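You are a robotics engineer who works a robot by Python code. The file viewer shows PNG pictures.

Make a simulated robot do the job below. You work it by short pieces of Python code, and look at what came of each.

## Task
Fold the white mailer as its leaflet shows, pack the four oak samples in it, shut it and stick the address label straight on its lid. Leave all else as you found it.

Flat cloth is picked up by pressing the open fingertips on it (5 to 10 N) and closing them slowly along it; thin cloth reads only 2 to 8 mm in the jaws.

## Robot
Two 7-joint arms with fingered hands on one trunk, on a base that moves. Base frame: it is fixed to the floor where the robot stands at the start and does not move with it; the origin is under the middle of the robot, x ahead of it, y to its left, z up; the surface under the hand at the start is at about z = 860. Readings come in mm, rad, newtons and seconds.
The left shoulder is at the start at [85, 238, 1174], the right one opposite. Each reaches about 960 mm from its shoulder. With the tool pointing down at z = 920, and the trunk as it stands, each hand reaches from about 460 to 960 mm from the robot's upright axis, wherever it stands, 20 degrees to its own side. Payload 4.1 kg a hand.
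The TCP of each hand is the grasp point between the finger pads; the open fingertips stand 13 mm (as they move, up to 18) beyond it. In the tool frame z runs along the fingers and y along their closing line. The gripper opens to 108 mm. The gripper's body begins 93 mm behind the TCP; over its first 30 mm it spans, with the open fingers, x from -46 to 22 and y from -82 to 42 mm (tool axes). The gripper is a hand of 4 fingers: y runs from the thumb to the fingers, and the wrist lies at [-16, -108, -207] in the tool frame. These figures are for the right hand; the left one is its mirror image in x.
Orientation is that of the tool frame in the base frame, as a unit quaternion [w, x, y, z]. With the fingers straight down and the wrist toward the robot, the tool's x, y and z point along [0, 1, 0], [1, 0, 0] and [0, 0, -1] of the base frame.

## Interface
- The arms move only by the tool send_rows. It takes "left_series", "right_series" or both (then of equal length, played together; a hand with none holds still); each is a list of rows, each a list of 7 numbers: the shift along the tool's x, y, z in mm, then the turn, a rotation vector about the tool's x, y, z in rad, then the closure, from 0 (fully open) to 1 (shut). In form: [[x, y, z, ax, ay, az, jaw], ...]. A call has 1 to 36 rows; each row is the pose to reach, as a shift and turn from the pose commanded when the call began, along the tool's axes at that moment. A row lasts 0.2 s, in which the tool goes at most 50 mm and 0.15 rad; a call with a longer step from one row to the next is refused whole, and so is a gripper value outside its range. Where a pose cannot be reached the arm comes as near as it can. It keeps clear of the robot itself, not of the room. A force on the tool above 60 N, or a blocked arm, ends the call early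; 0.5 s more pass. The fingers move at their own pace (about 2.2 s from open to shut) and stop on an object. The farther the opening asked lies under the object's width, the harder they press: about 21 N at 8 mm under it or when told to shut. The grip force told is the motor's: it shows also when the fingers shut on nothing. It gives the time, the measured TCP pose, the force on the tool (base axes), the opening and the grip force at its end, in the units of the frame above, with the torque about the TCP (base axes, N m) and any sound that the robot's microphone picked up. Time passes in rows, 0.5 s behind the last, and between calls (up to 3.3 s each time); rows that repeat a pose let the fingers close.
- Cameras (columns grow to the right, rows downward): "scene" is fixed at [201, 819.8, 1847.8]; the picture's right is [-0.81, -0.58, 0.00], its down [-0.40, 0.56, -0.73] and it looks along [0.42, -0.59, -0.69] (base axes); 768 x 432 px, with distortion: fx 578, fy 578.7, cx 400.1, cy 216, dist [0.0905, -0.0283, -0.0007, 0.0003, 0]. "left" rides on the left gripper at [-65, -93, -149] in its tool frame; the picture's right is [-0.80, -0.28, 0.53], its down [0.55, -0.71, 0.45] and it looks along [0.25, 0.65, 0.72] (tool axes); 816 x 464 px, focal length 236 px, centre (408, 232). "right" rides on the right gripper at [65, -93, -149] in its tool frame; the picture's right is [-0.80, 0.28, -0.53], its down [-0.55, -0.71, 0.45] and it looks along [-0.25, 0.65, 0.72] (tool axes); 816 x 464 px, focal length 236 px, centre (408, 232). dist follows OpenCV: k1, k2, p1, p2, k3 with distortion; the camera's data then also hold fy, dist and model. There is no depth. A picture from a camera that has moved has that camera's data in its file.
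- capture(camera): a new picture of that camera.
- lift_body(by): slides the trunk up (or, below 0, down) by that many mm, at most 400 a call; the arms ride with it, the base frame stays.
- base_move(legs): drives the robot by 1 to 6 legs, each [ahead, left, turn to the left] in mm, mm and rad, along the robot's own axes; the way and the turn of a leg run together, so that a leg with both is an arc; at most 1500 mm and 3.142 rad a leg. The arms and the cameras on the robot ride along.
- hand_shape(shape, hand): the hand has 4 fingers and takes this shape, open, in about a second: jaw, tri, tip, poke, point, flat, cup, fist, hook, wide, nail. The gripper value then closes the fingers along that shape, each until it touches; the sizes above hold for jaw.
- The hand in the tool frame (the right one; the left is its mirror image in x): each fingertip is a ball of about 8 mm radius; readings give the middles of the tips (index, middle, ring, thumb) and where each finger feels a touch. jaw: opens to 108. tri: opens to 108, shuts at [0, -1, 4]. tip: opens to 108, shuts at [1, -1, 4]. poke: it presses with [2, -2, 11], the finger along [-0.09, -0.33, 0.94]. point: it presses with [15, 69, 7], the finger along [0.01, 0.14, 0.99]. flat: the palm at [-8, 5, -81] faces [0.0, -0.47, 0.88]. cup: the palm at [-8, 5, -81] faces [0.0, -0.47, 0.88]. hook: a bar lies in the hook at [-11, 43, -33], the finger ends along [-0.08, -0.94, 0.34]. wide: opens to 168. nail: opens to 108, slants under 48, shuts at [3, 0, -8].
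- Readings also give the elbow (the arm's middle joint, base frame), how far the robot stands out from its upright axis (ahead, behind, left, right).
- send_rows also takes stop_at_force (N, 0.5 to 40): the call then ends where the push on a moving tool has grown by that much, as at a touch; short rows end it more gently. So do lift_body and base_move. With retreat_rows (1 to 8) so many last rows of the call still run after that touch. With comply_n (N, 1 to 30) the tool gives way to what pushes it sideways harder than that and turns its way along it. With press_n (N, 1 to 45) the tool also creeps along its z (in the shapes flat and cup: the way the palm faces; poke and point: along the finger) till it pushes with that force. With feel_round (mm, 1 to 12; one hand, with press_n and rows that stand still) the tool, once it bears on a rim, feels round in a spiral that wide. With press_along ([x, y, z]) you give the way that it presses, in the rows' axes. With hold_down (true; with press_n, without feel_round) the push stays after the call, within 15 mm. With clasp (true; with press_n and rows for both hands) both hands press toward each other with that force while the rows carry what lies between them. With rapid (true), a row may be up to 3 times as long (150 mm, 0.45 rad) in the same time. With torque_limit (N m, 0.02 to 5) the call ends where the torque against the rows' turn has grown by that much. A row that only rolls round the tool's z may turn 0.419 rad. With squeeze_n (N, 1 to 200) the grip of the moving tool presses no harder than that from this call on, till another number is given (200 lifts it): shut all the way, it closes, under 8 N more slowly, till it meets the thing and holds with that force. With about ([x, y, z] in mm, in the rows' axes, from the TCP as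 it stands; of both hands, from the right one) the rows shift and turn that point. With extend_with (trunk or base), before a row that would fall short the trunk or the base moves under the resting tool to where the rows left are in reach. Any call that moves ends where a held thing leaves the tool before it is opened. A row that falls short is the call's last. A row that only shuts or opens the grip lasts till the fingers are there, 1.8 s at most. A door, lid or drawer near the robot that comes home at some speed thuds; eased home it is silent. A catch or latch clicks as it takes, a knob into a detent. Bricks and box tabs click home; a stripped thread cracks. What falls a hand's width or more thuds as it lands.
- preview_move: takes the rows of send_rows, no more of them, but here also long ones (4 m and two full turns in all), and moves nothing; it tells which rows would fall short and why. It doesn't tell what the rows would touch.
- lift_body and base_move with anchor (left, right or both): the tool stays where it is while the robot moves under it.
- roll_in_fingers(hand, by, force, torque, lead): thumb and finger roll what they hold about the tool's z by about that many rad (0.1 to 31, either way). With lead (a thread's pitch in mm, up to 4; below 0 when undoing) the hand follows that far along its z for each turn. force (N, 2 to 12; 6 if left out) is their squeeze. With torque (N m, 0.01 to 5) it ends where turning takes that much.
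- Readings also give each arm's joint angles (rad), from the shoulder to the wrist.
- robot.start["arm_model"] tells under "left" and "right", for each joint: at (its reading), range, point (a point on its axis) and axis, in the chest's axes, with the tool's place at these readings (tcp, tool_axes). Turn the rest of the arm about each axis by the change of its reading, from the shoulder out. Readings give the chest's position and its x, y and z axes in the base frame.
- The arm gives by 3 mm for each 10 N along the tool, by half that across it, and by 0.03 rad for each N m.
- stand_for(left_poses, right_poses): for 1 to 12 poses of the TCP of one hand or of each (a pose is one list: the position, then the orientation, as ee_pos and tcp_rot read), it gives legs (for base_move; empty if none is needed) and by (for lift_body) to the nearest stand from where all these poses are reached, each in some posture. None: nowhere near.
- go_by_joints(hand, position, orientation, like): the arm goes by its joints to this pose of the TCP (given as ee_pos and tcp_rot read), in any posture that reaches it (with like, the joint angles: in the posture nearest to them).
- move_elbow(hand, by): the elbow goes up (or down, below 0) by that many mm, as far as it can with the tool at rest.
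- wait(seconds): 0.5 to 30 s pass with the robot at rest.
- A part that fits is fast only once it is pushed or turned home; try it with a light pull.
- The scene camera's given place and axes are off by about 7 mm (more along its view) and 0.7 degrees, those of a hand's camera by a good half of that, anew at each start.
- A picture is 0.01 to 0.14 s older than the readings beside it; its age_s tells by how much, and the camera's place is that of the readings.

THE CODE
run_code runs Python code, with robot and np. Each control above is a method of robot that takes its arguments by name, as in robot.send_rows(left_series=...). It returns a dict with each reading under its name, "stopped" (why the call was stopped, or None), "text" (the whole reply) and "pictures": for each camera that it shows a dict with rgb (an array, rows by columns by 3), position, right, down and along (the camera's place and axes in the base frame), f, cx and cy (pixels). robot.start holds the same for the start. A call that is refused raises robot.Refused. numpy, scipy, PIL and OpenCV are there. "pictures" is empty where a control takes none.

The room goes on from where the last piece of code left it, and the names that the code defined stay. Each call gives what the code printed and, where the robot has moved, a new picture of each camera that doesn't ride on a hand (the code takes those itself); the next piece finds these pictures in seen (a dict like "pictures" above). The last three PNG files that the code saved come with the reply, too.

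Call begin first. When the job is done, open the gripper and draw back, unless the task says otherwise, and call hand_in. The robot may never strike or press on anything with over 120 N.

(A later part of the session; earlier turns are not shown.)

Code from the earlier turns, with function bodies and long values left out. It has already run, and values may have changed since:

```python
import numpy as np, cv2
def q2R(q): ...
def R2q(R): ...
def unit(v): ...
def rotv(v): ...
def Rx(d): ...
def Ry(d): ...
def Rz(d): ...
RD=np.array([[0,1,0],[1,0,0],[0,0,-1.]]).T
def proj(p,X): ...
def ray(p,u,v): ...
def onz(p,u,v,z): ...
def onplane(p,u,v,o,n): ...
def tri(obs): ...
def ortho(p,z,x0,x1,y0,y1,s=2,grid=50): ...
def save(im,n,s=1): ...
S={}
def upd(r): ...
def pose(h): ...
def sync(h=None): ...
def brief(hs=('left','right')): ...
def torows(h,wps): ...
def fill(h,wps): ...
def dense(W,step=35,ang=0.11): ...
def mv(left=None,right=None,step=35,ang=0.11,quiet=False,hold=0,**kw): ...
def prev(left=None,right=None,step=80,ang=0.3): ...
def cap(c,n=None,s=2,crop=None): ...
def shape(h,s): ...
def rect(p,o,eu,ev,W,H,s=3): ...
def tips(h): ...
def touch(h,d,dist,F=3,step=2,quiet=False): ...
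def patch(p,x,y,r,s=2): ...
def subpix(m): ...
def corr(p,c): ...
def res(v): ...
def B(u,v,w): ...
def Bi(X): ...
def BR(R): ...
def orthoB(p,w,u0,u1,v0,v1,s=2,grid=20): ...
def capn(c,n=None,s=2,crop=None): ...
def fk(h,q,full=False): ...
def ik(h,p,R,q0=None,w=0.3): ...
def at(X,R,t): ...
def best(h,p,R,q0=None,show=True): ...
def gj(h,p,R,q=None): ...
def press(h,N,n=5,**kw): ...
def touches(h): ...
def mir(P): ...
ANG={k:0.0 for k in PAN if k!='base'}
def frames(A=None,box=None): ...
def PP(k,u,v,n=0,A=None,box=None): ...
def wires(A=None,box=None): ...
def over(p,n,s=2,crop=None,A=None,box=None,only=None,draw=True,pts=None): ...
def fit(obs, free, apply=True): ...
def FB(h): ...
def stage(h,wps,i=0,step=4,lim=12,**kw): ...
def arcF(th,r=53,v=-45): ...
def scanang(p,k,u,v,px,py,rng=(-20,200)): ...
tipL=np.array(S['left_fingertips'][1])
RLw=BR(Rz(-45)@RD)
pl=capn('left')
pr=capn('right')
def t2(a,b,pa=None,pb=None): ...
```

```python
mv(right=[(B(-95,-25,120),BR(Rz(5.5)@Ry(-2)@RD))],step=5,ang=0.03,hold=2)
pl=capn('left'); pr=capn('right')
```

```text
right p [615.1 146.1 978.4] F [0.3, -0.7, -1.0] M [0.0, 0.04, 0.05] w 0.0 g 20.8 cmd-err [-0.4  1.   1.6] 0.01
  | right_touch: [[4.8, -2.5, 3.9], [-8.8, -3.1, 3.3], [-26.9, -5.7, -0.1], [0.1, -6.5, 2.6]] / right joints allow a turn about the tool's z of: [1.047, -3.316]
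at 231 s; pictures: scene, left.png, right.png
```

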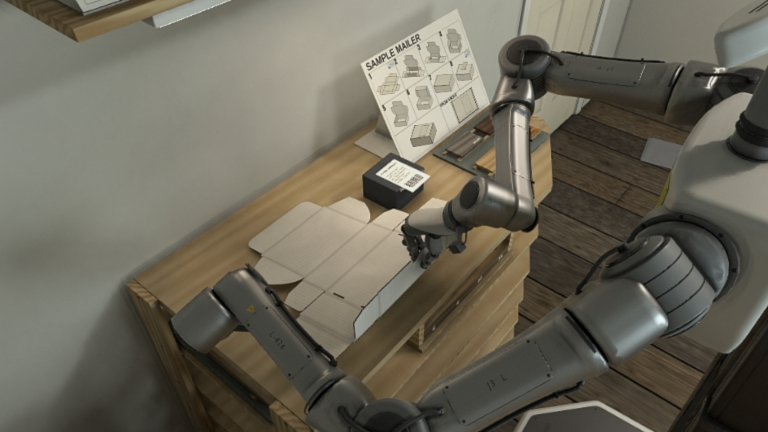

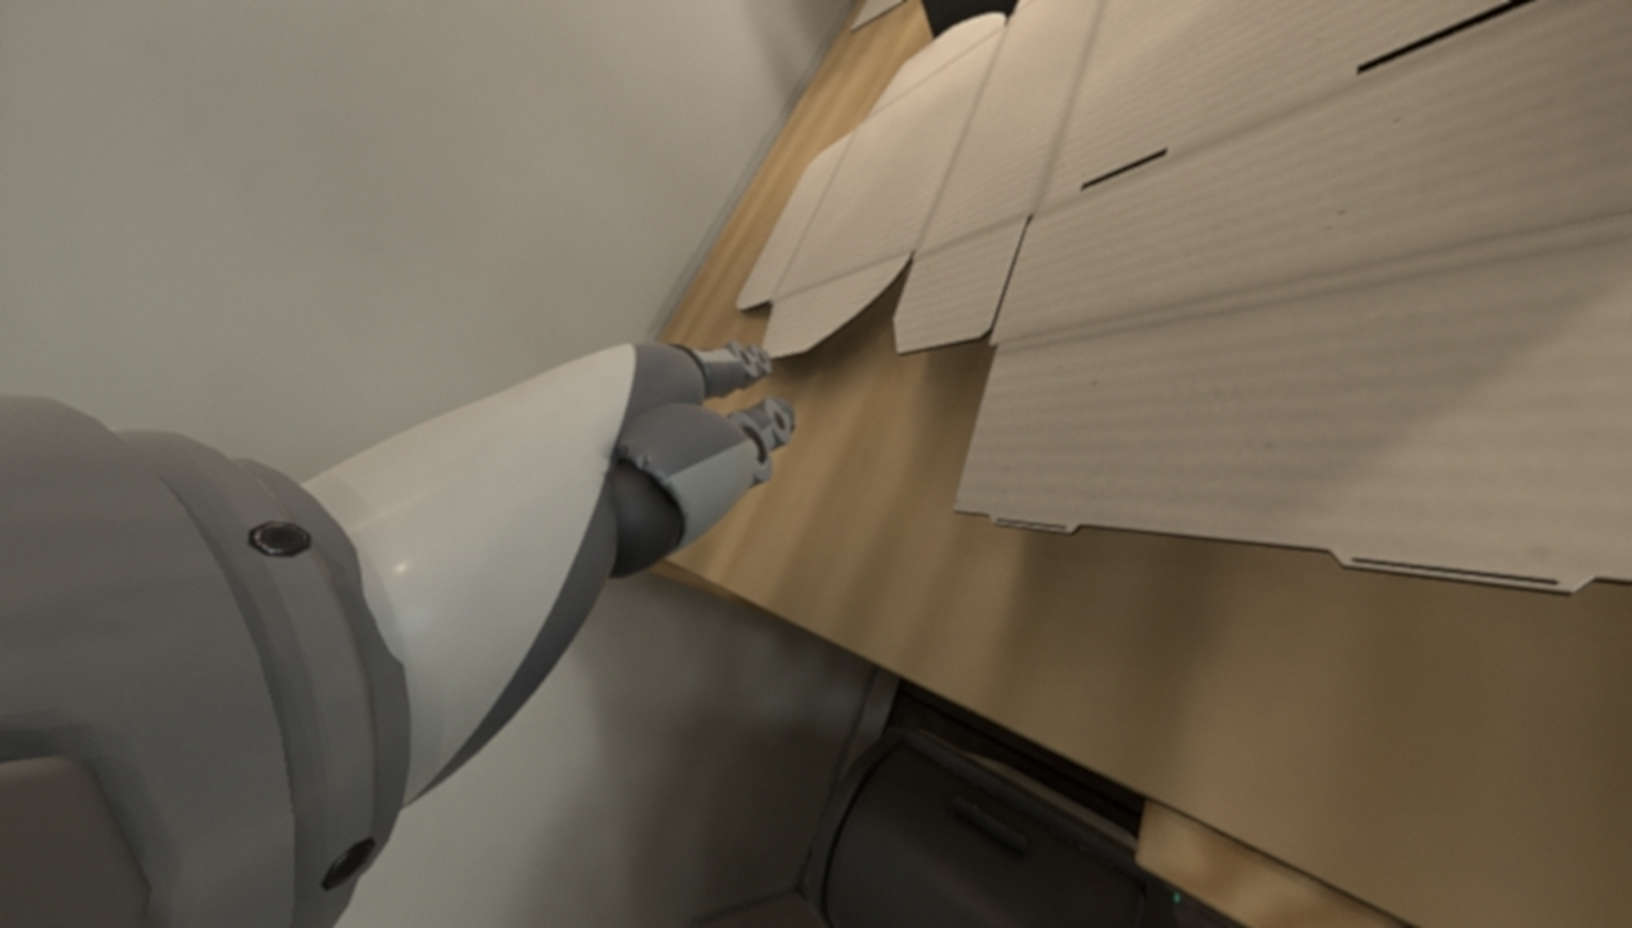

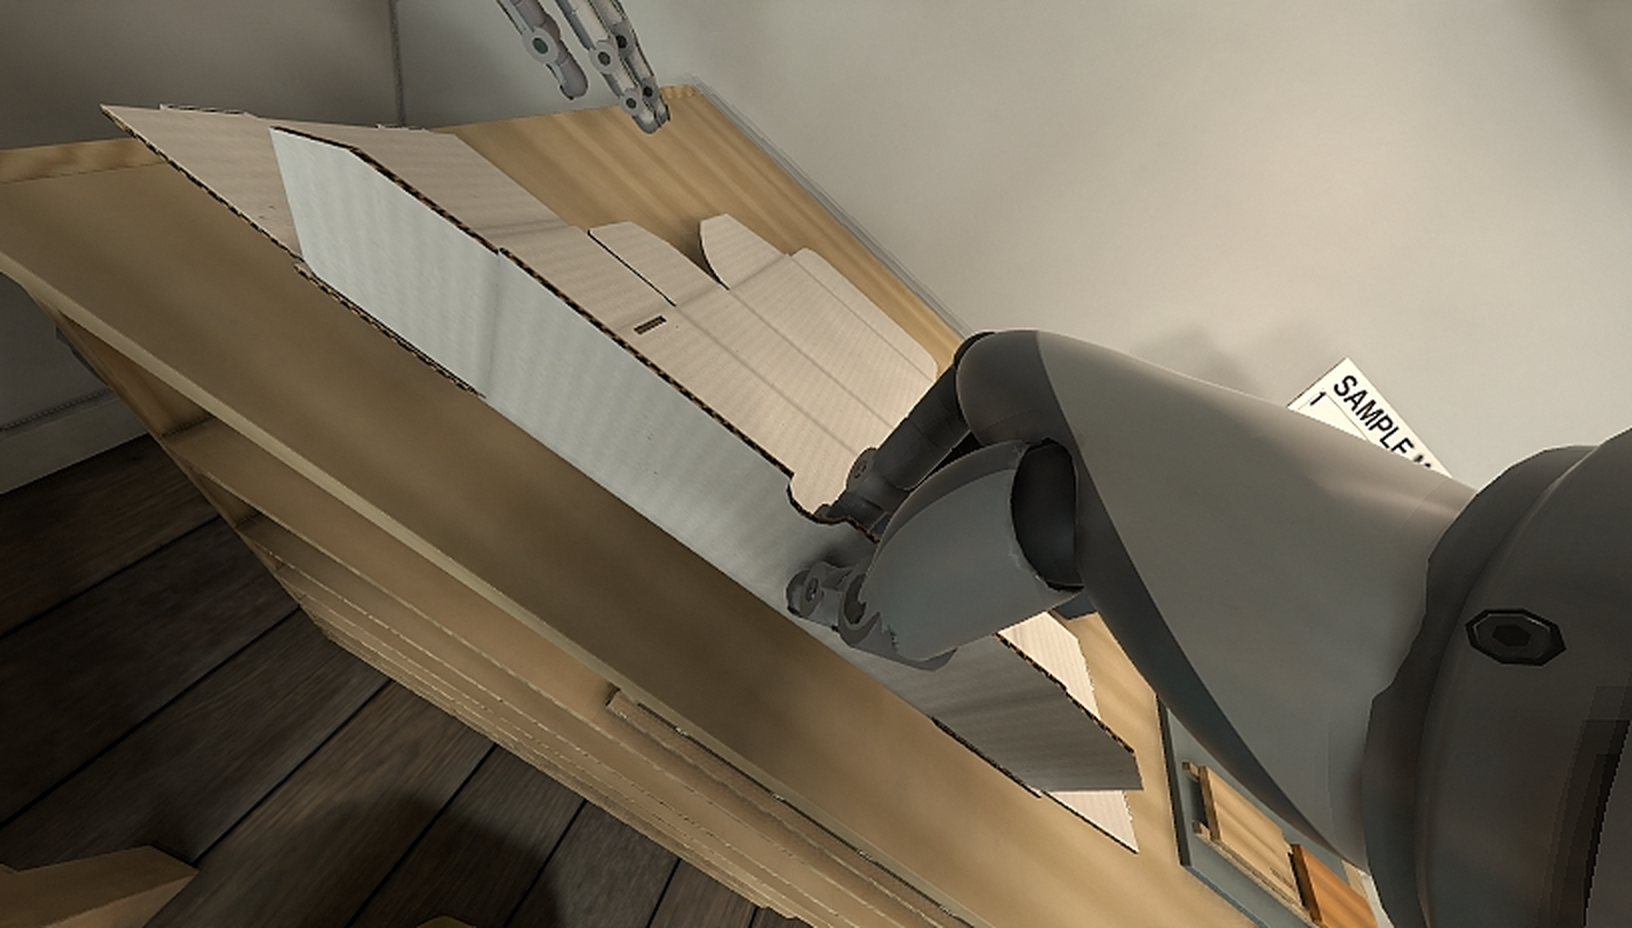

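```python
t2((803,352),(699,222));t2((897,353),(631,222));t2((955,511),(452,134))
mv(right=[(B(-88,-25,170),BR(Rz(6.5)@Ry(8)@RD))],step=8,ang=0.03,hold=2)
pl=capn('left'); pr=capn('right')
```

```text
[182.2 162.6  21.4] [1.1, 1.1]
[100.4 177.6  35.4] [0.2, 0.2]
[ 40.8 260.   46.8] [0.3, 0.3]
right p [ 622.8  146.7 1028.7] F [0.2, 0.6, -1.0] M [0.01, -0.01, -0.01] w 0.0 g 20.9 cmd-err [-1.1  0.1  1.3] 0.009
  | right_touch: [[6.8, -0.8, 5.2], [-9.7, -2.4, 2.9], [-26.6, -5.2, 0.4], [-0.6, -5.6, 3.3]] / right joints allow a turn about the tool's z of: [1.396, -4.363]
at 233 s; pictures: scene, left.png, right.png
```

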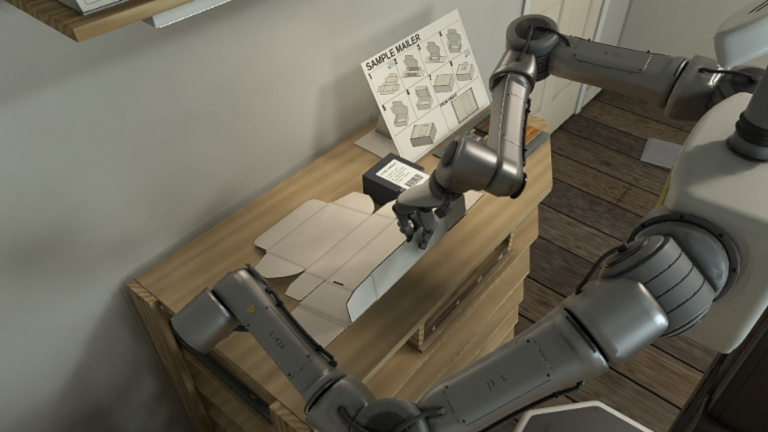

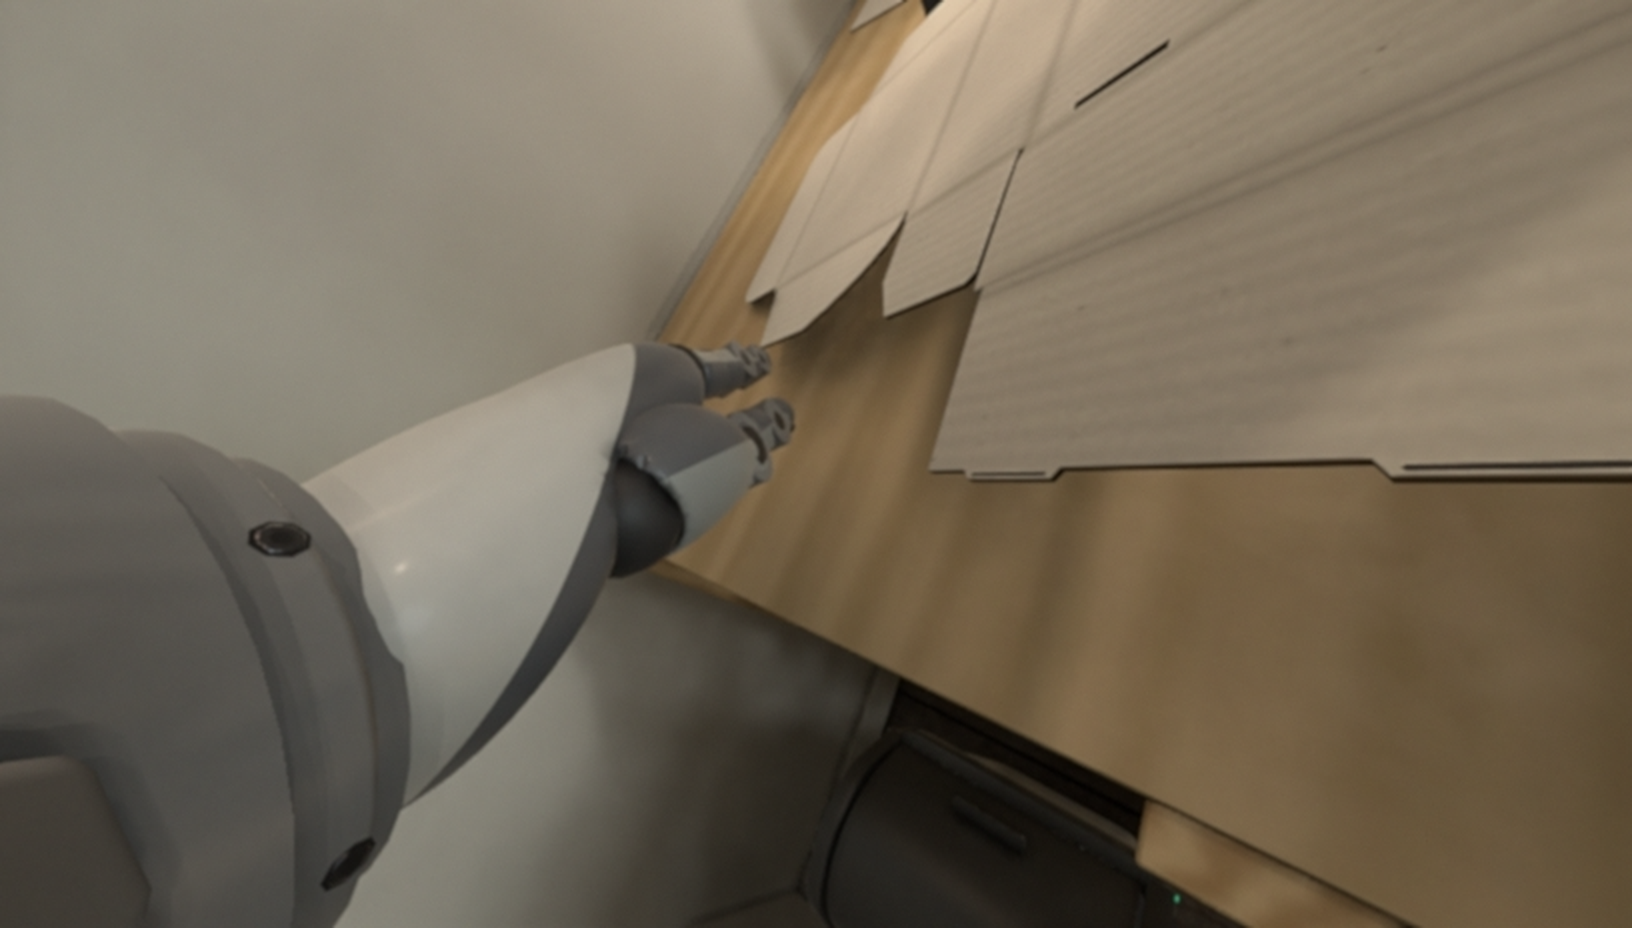

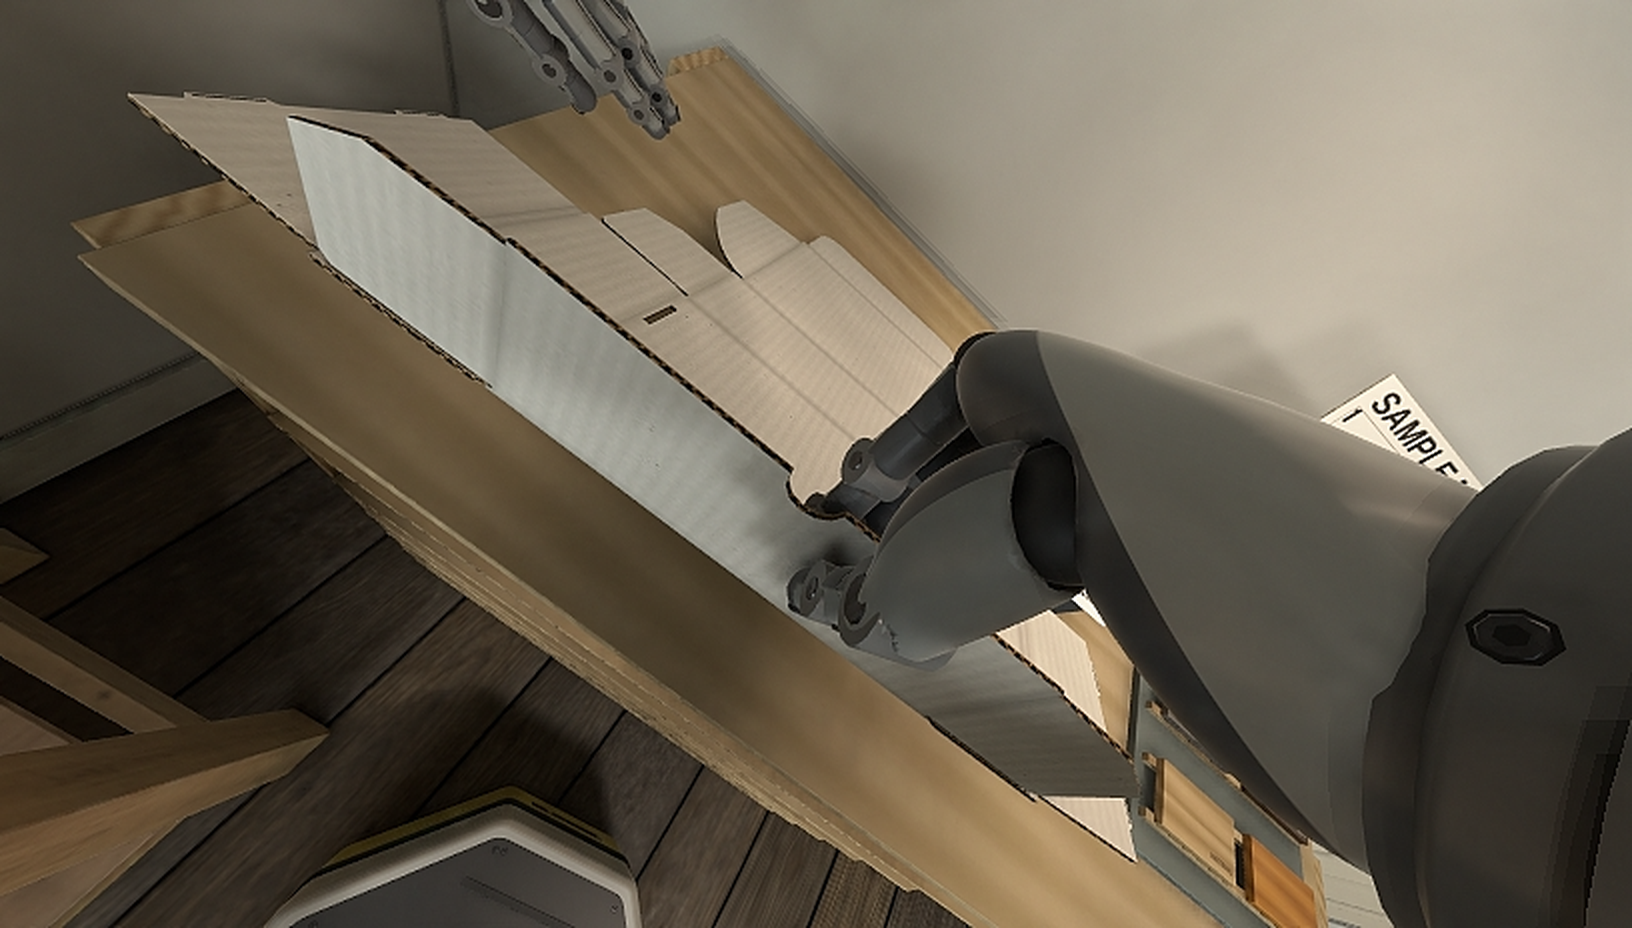

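```python
t2((762,345),(742,201));t2((803,330),(717,208));t2((885,317),(645,208));t2((931,470),(471,120));t2((775,290),(808,242))
RLw=BR(Rz(-55)@RD); tipL=np.array(S['left_fingertips'][1])
prev(left=[at(B(190,215,70),RLw,tipL),at(B(190,205,13),RLw,tipL),at(B(205,140,13),RLw,tipL),at(B(225,130,25),RLw,tipL)])
mv(left=[at(B(190,215,70),RLw,tipL),at(B(190,205,25),RLw,tipL)],step=15,hold=1); print(np.round(Bi(tips('left')),1))
```

```text
[222.4 156.4  25. ] [0.3, 0.3]
[174.4 157.6  37.9] [0.7, 0.7]
[ 96.5 175.3  60. ] [0.3, 0.3]
[ 40.  257.3  76.4] [0.1, 0.1]
[255.9  91.   15.2] [1.6, 1.6]
every row is in reach
left fingertips at the last pose, as now bent (base frame): [[914.0, 287.0, 888.0], [939.0, 289.0, 885.0], [955.0, 310.0, 890.0], [886.0, 327.0, 894.0]]
left p [836.7 456.1 863.9] F [0.1, -0.7, 0.2] M [0.02, -0.03, -0.03] w 0.0 g 0.2 cmd-err [ 1.8 -0.6  0.3] 0.009
  | right_touch: [[9.1, -2.4, 3.0], [-10.0, -3.3, 2.1], [-26.7, -3.7, 0.1], [-0.5, -5.8, 3.0]] / left joints allow a turn about the tool's z of: [0.175, -3.142]
[[162.  201.7  27.4]
 [187.6 204.9  24.2]
 [202.6 226.4  28.9]
 [133.6 240.9  33. ]]
at 235 s; pictures: scene
```

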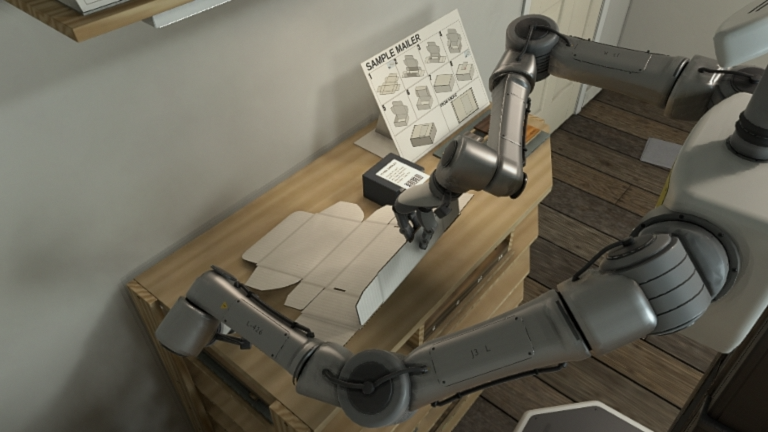

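```python
pl=capn('left'); pr=capn('right'); ps=capn('scene',s=4,crop=(140,170,500,400)); print(np.round(Bi(pl['position'])),np.round(Bi(fk('left',S['left_joint angles'],True)[2])))
```

```text
[  6. 330. 155.] [[-518.  -22.  411.]
 [-506.   50.  417.]
 [-442.  130.  364.]
 [-265.  301.  253.]
 [-159.  329.  239.]
 [  65.  389.  214.]
 [  84.  362.  170.]]
at 235 s; pictures: left.png, right.png, scene.png
```

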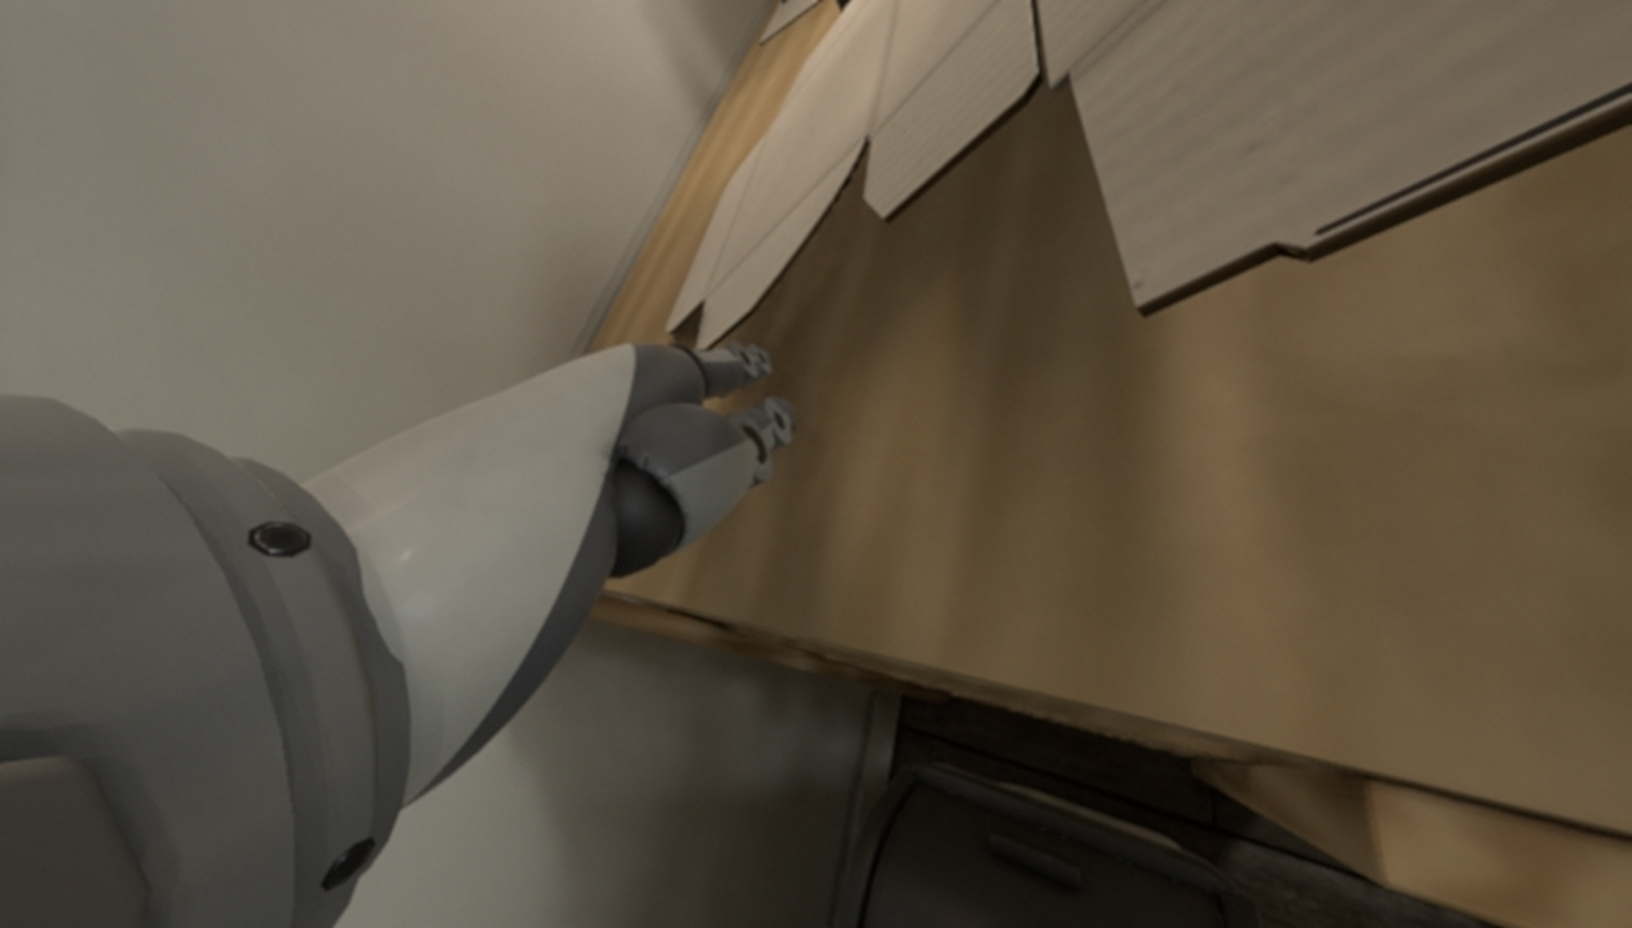

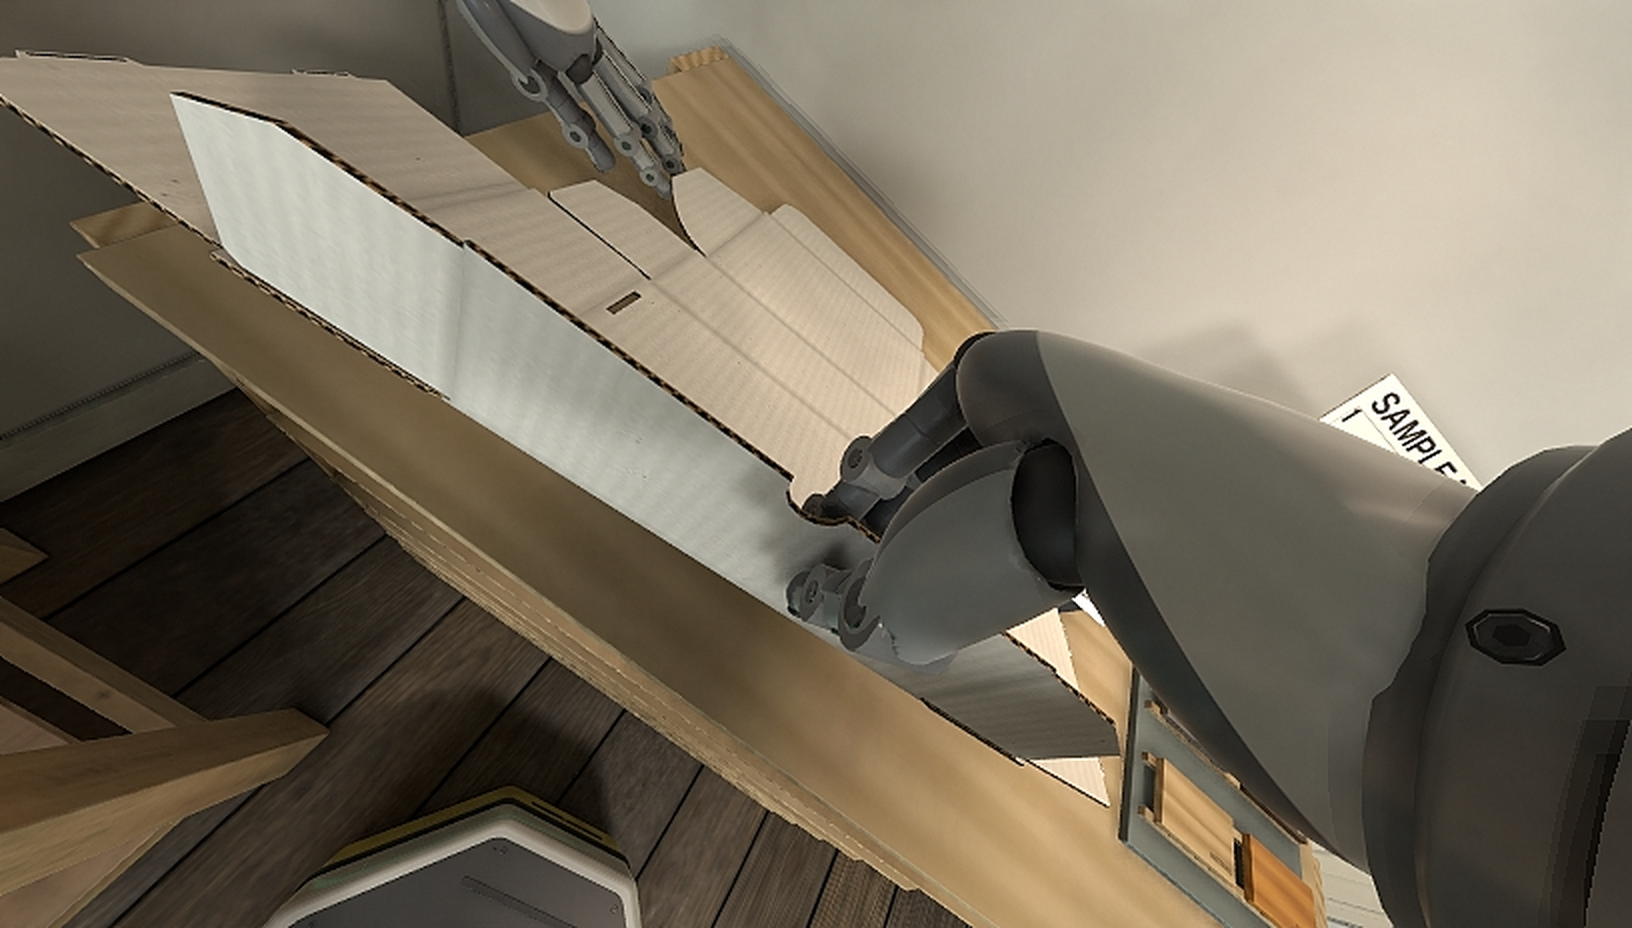

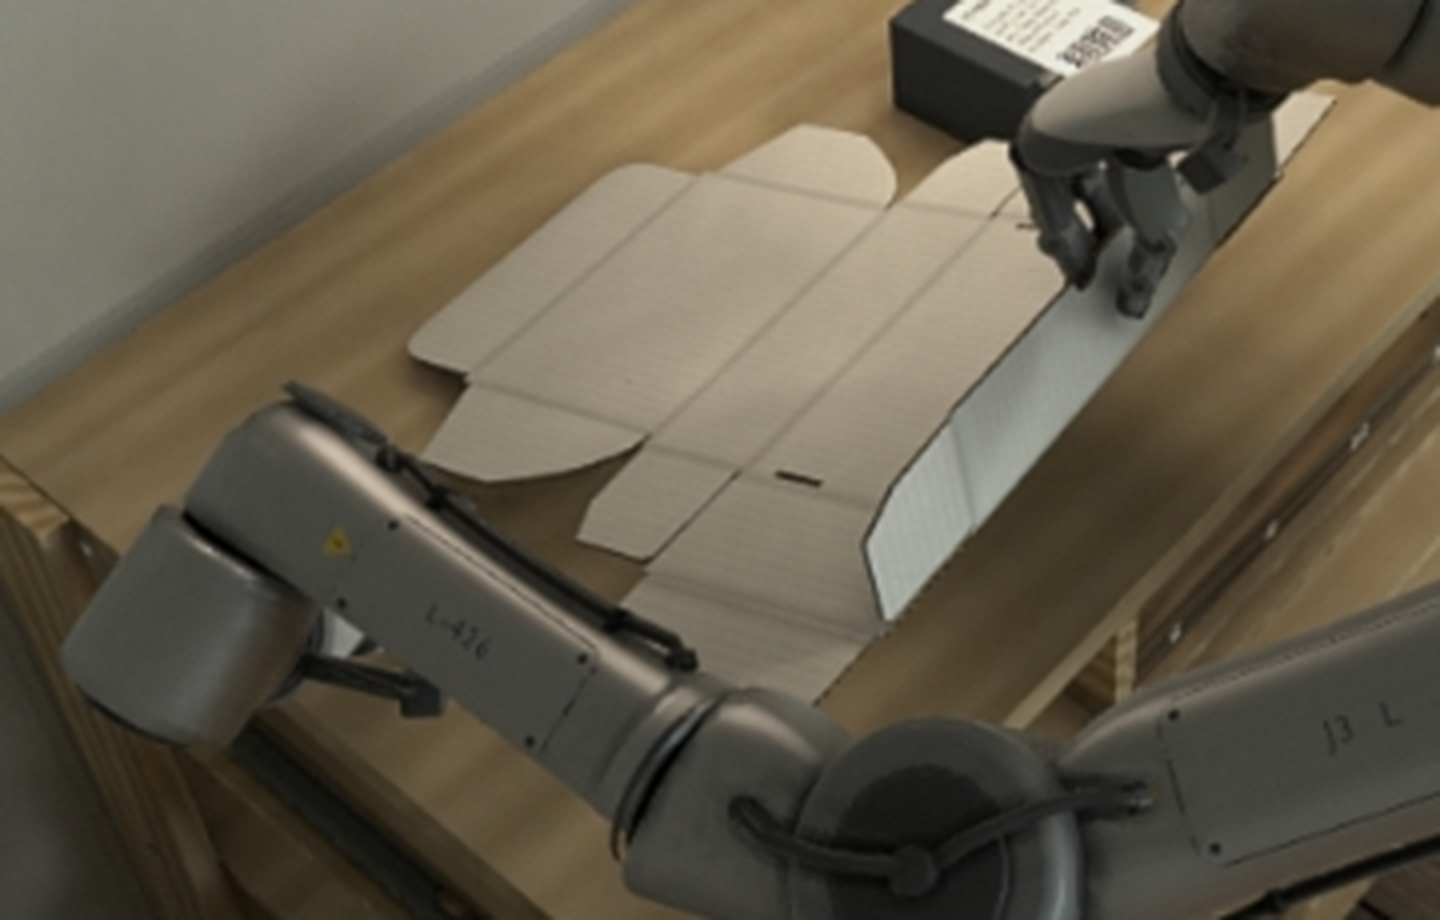

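```python
t2((699,349),(700,168));t2((751,311),(671,177));t2((885,218),(598,180));t2((1140,308),(386,81));t2((703,301),(768,212));t2((867,139),(703,254))
```

```text
[196.7 192.1  37.2] [1.6, 1.6]
[150.  190.8  48.7] [1.4, 1.4]
[ 71.4 197.4  72.3] [2.4, 2.4]
[  7.2 273.9  92.9] [1.5, 1.5]
[234.3 133.9  23.9] [1.9, 1.9]
[ 96.  125.6  62.6] [1.4, 1.4]
at 235 s; pictures: none, as the robot has not moved
```

```python
mv(left=[at(B(185,203,14),RLw,tipL),at(B(188,165,14),RLw,tipL)],step=6,hold=1); print(np.round(Bi(tips('left')),1),touches('left'))
mv(left=[at(B(198,150,16),RLw,tipL)],right=[(B(-95,-25,110),BR(Rz(4)@Ry(5)@RD))],step=8,hold=1); print(np.round(Bi(tips('left')),1),touches('left'))
pl=capn('left'); pr=capn('right')
```

```text
left p [836.5 415.3 855.2] F [0.1, 0.3, -0.5] M [0.01, 0.0, -0.01] w 0.0 g 0.1 cmd-err [-1.6  0.3 -2. ] 0.008
  | right_touch: [[9.3, -1.7, 4.5], [-10.0, -2.7, 2.5], [-27.1, -5.5, 0.7], [-0.2, -5.1, 2.9]] / left joints allow a turn about the tool's z of: [0.349, -3.142]
[[164.5 161.7  19.4]
 [192.4 165.4  17.4]
 [204.9 187.   20.8]
 [135.7 200.6  24.7]] None
left p [844.1 401.3 852.9] F [-0.7, 0.5, -0.8] M [0.02, 0.02, 0.02] w 0.0 g 0.0 cmd-err [ 0.2 -1.1  2.3] 0.004
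right p [616.3 147.3 967.7] F [0.7, -0.4, -0.3] M [0.02, -0.03, -0.08] w 0.0 g 21.2 cmd-err [-1.6 -0.2  2.3] 0.008
  | left_touch: [-, [8.2, 103.2, -41.8], -, -] / right_touch: [[9.3, -1.1, 4.3], [-9.4, -3.7, 2.7], [-27.2, -5.6, 0.4], [-0.2, -6.7, 3.7]] / left joints allow a turn about the tool's z of: [0.349, -2.967] / right joints allow a turn about the tool's z of: [1.222, -1.396]
[[172.4 147.8  16.8]
 [199.2 152.9  12.3]
 [212.8 173.   18.5]
 [143.6 186.8  22.2]] [None, [190.1, 158.6, 34.8], None, None]
at 240 s; pictures: scene, left.png, right.png
```

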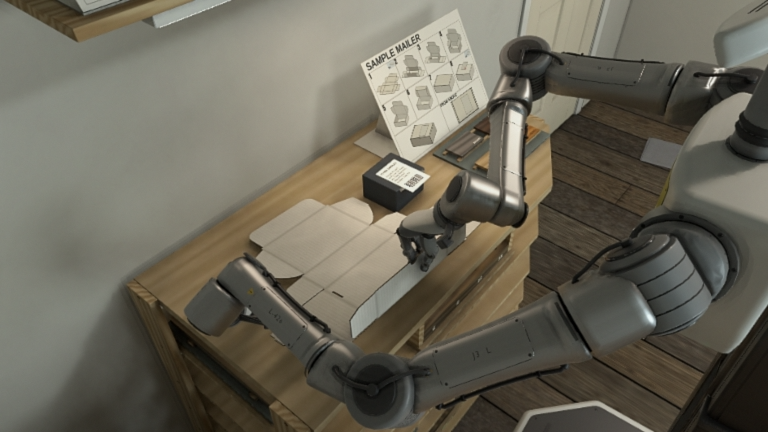

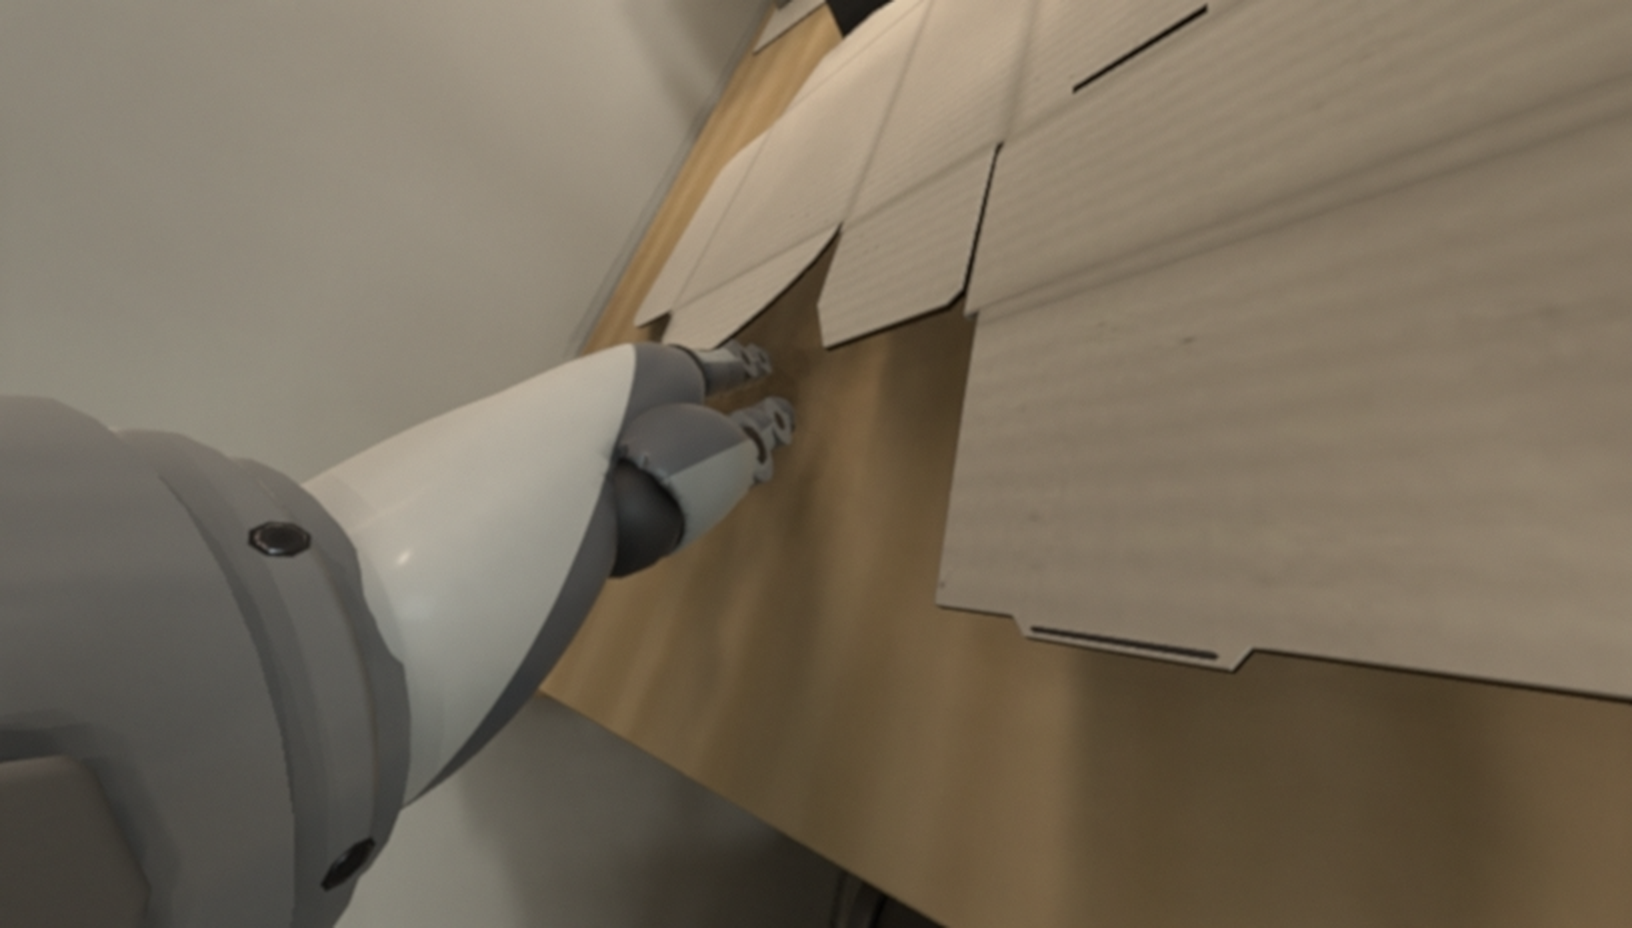

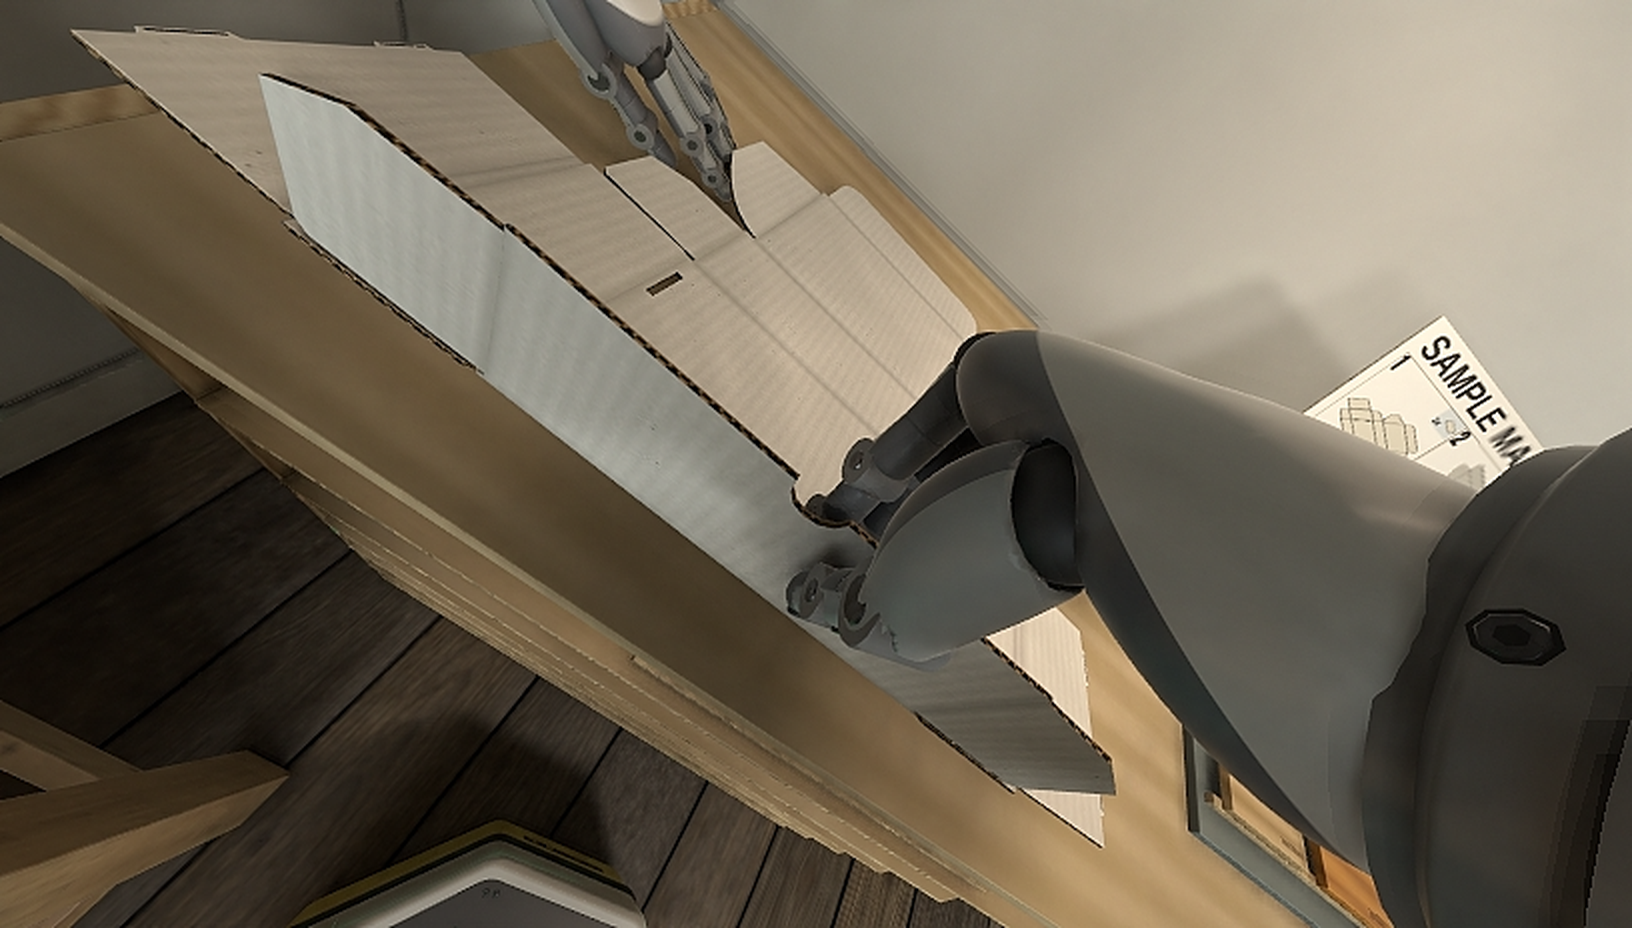

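```python
tipL=np.array([11,113,-20.])
RLw2=BR(Rz(-55)@Ry(-20)@RD)
prev(left=[at(B(195,165,30),RLw2,tipL),at(B(205,125,32),RLw2,tipL)])
mv(left=[at(B(195,165,28),RLw2,tipL)],right=[(B(-85,-25,190),BR(Rz(4)@Ry(10)@RD))],step=8,ang=0.05,hold=2); print(np.round(Bi(tips('left')),1),touches('left'))
pl=capn('left'); pr=capn('right')
```

```text
every row is in reach
left fingertips at the last pose, as now bent (base frame): [[893.0, 282.0, 890.0], [920.0, 285.0, 890.0], [934.0, 306.0, 893.0], [866.0, 322.0, 879.0]]
left p [848.1 404.1 827.9] F [0.6, 0.1, -0.7] M [-0.01, 0.02, 0.05] w 0.0 g 0.1 cmd-err [ 1.1 -1.2  2.7] 0.005
right p [ 625.8  146.6 1048.2] F [0.2, 0.4, -0.5] M [0.01, 0.02, 0.0] w 0.0 g 20.9 cmd-err [-1.1  0.1  1.8] 0.004
  | right_touch: [[9.5, -1.6, 3.6], [-10.1, -4.1, 2.9], [-27.4, -5.2, 0.0], [0.0, -5.8, 2.6]] / left joints allow a turn about the tool's z of: [0.175, -3.316] / right joints allow a turn about the tool's z of: [1.571, -4.363]
[[167.5 162.2  25.1]
 [194.7 164.4  27.2]
 [207.6 187.7  27.8]
 [139.6 200.4  13.6]] None
at 243 s; pictures: scene, left.png, right.png
```

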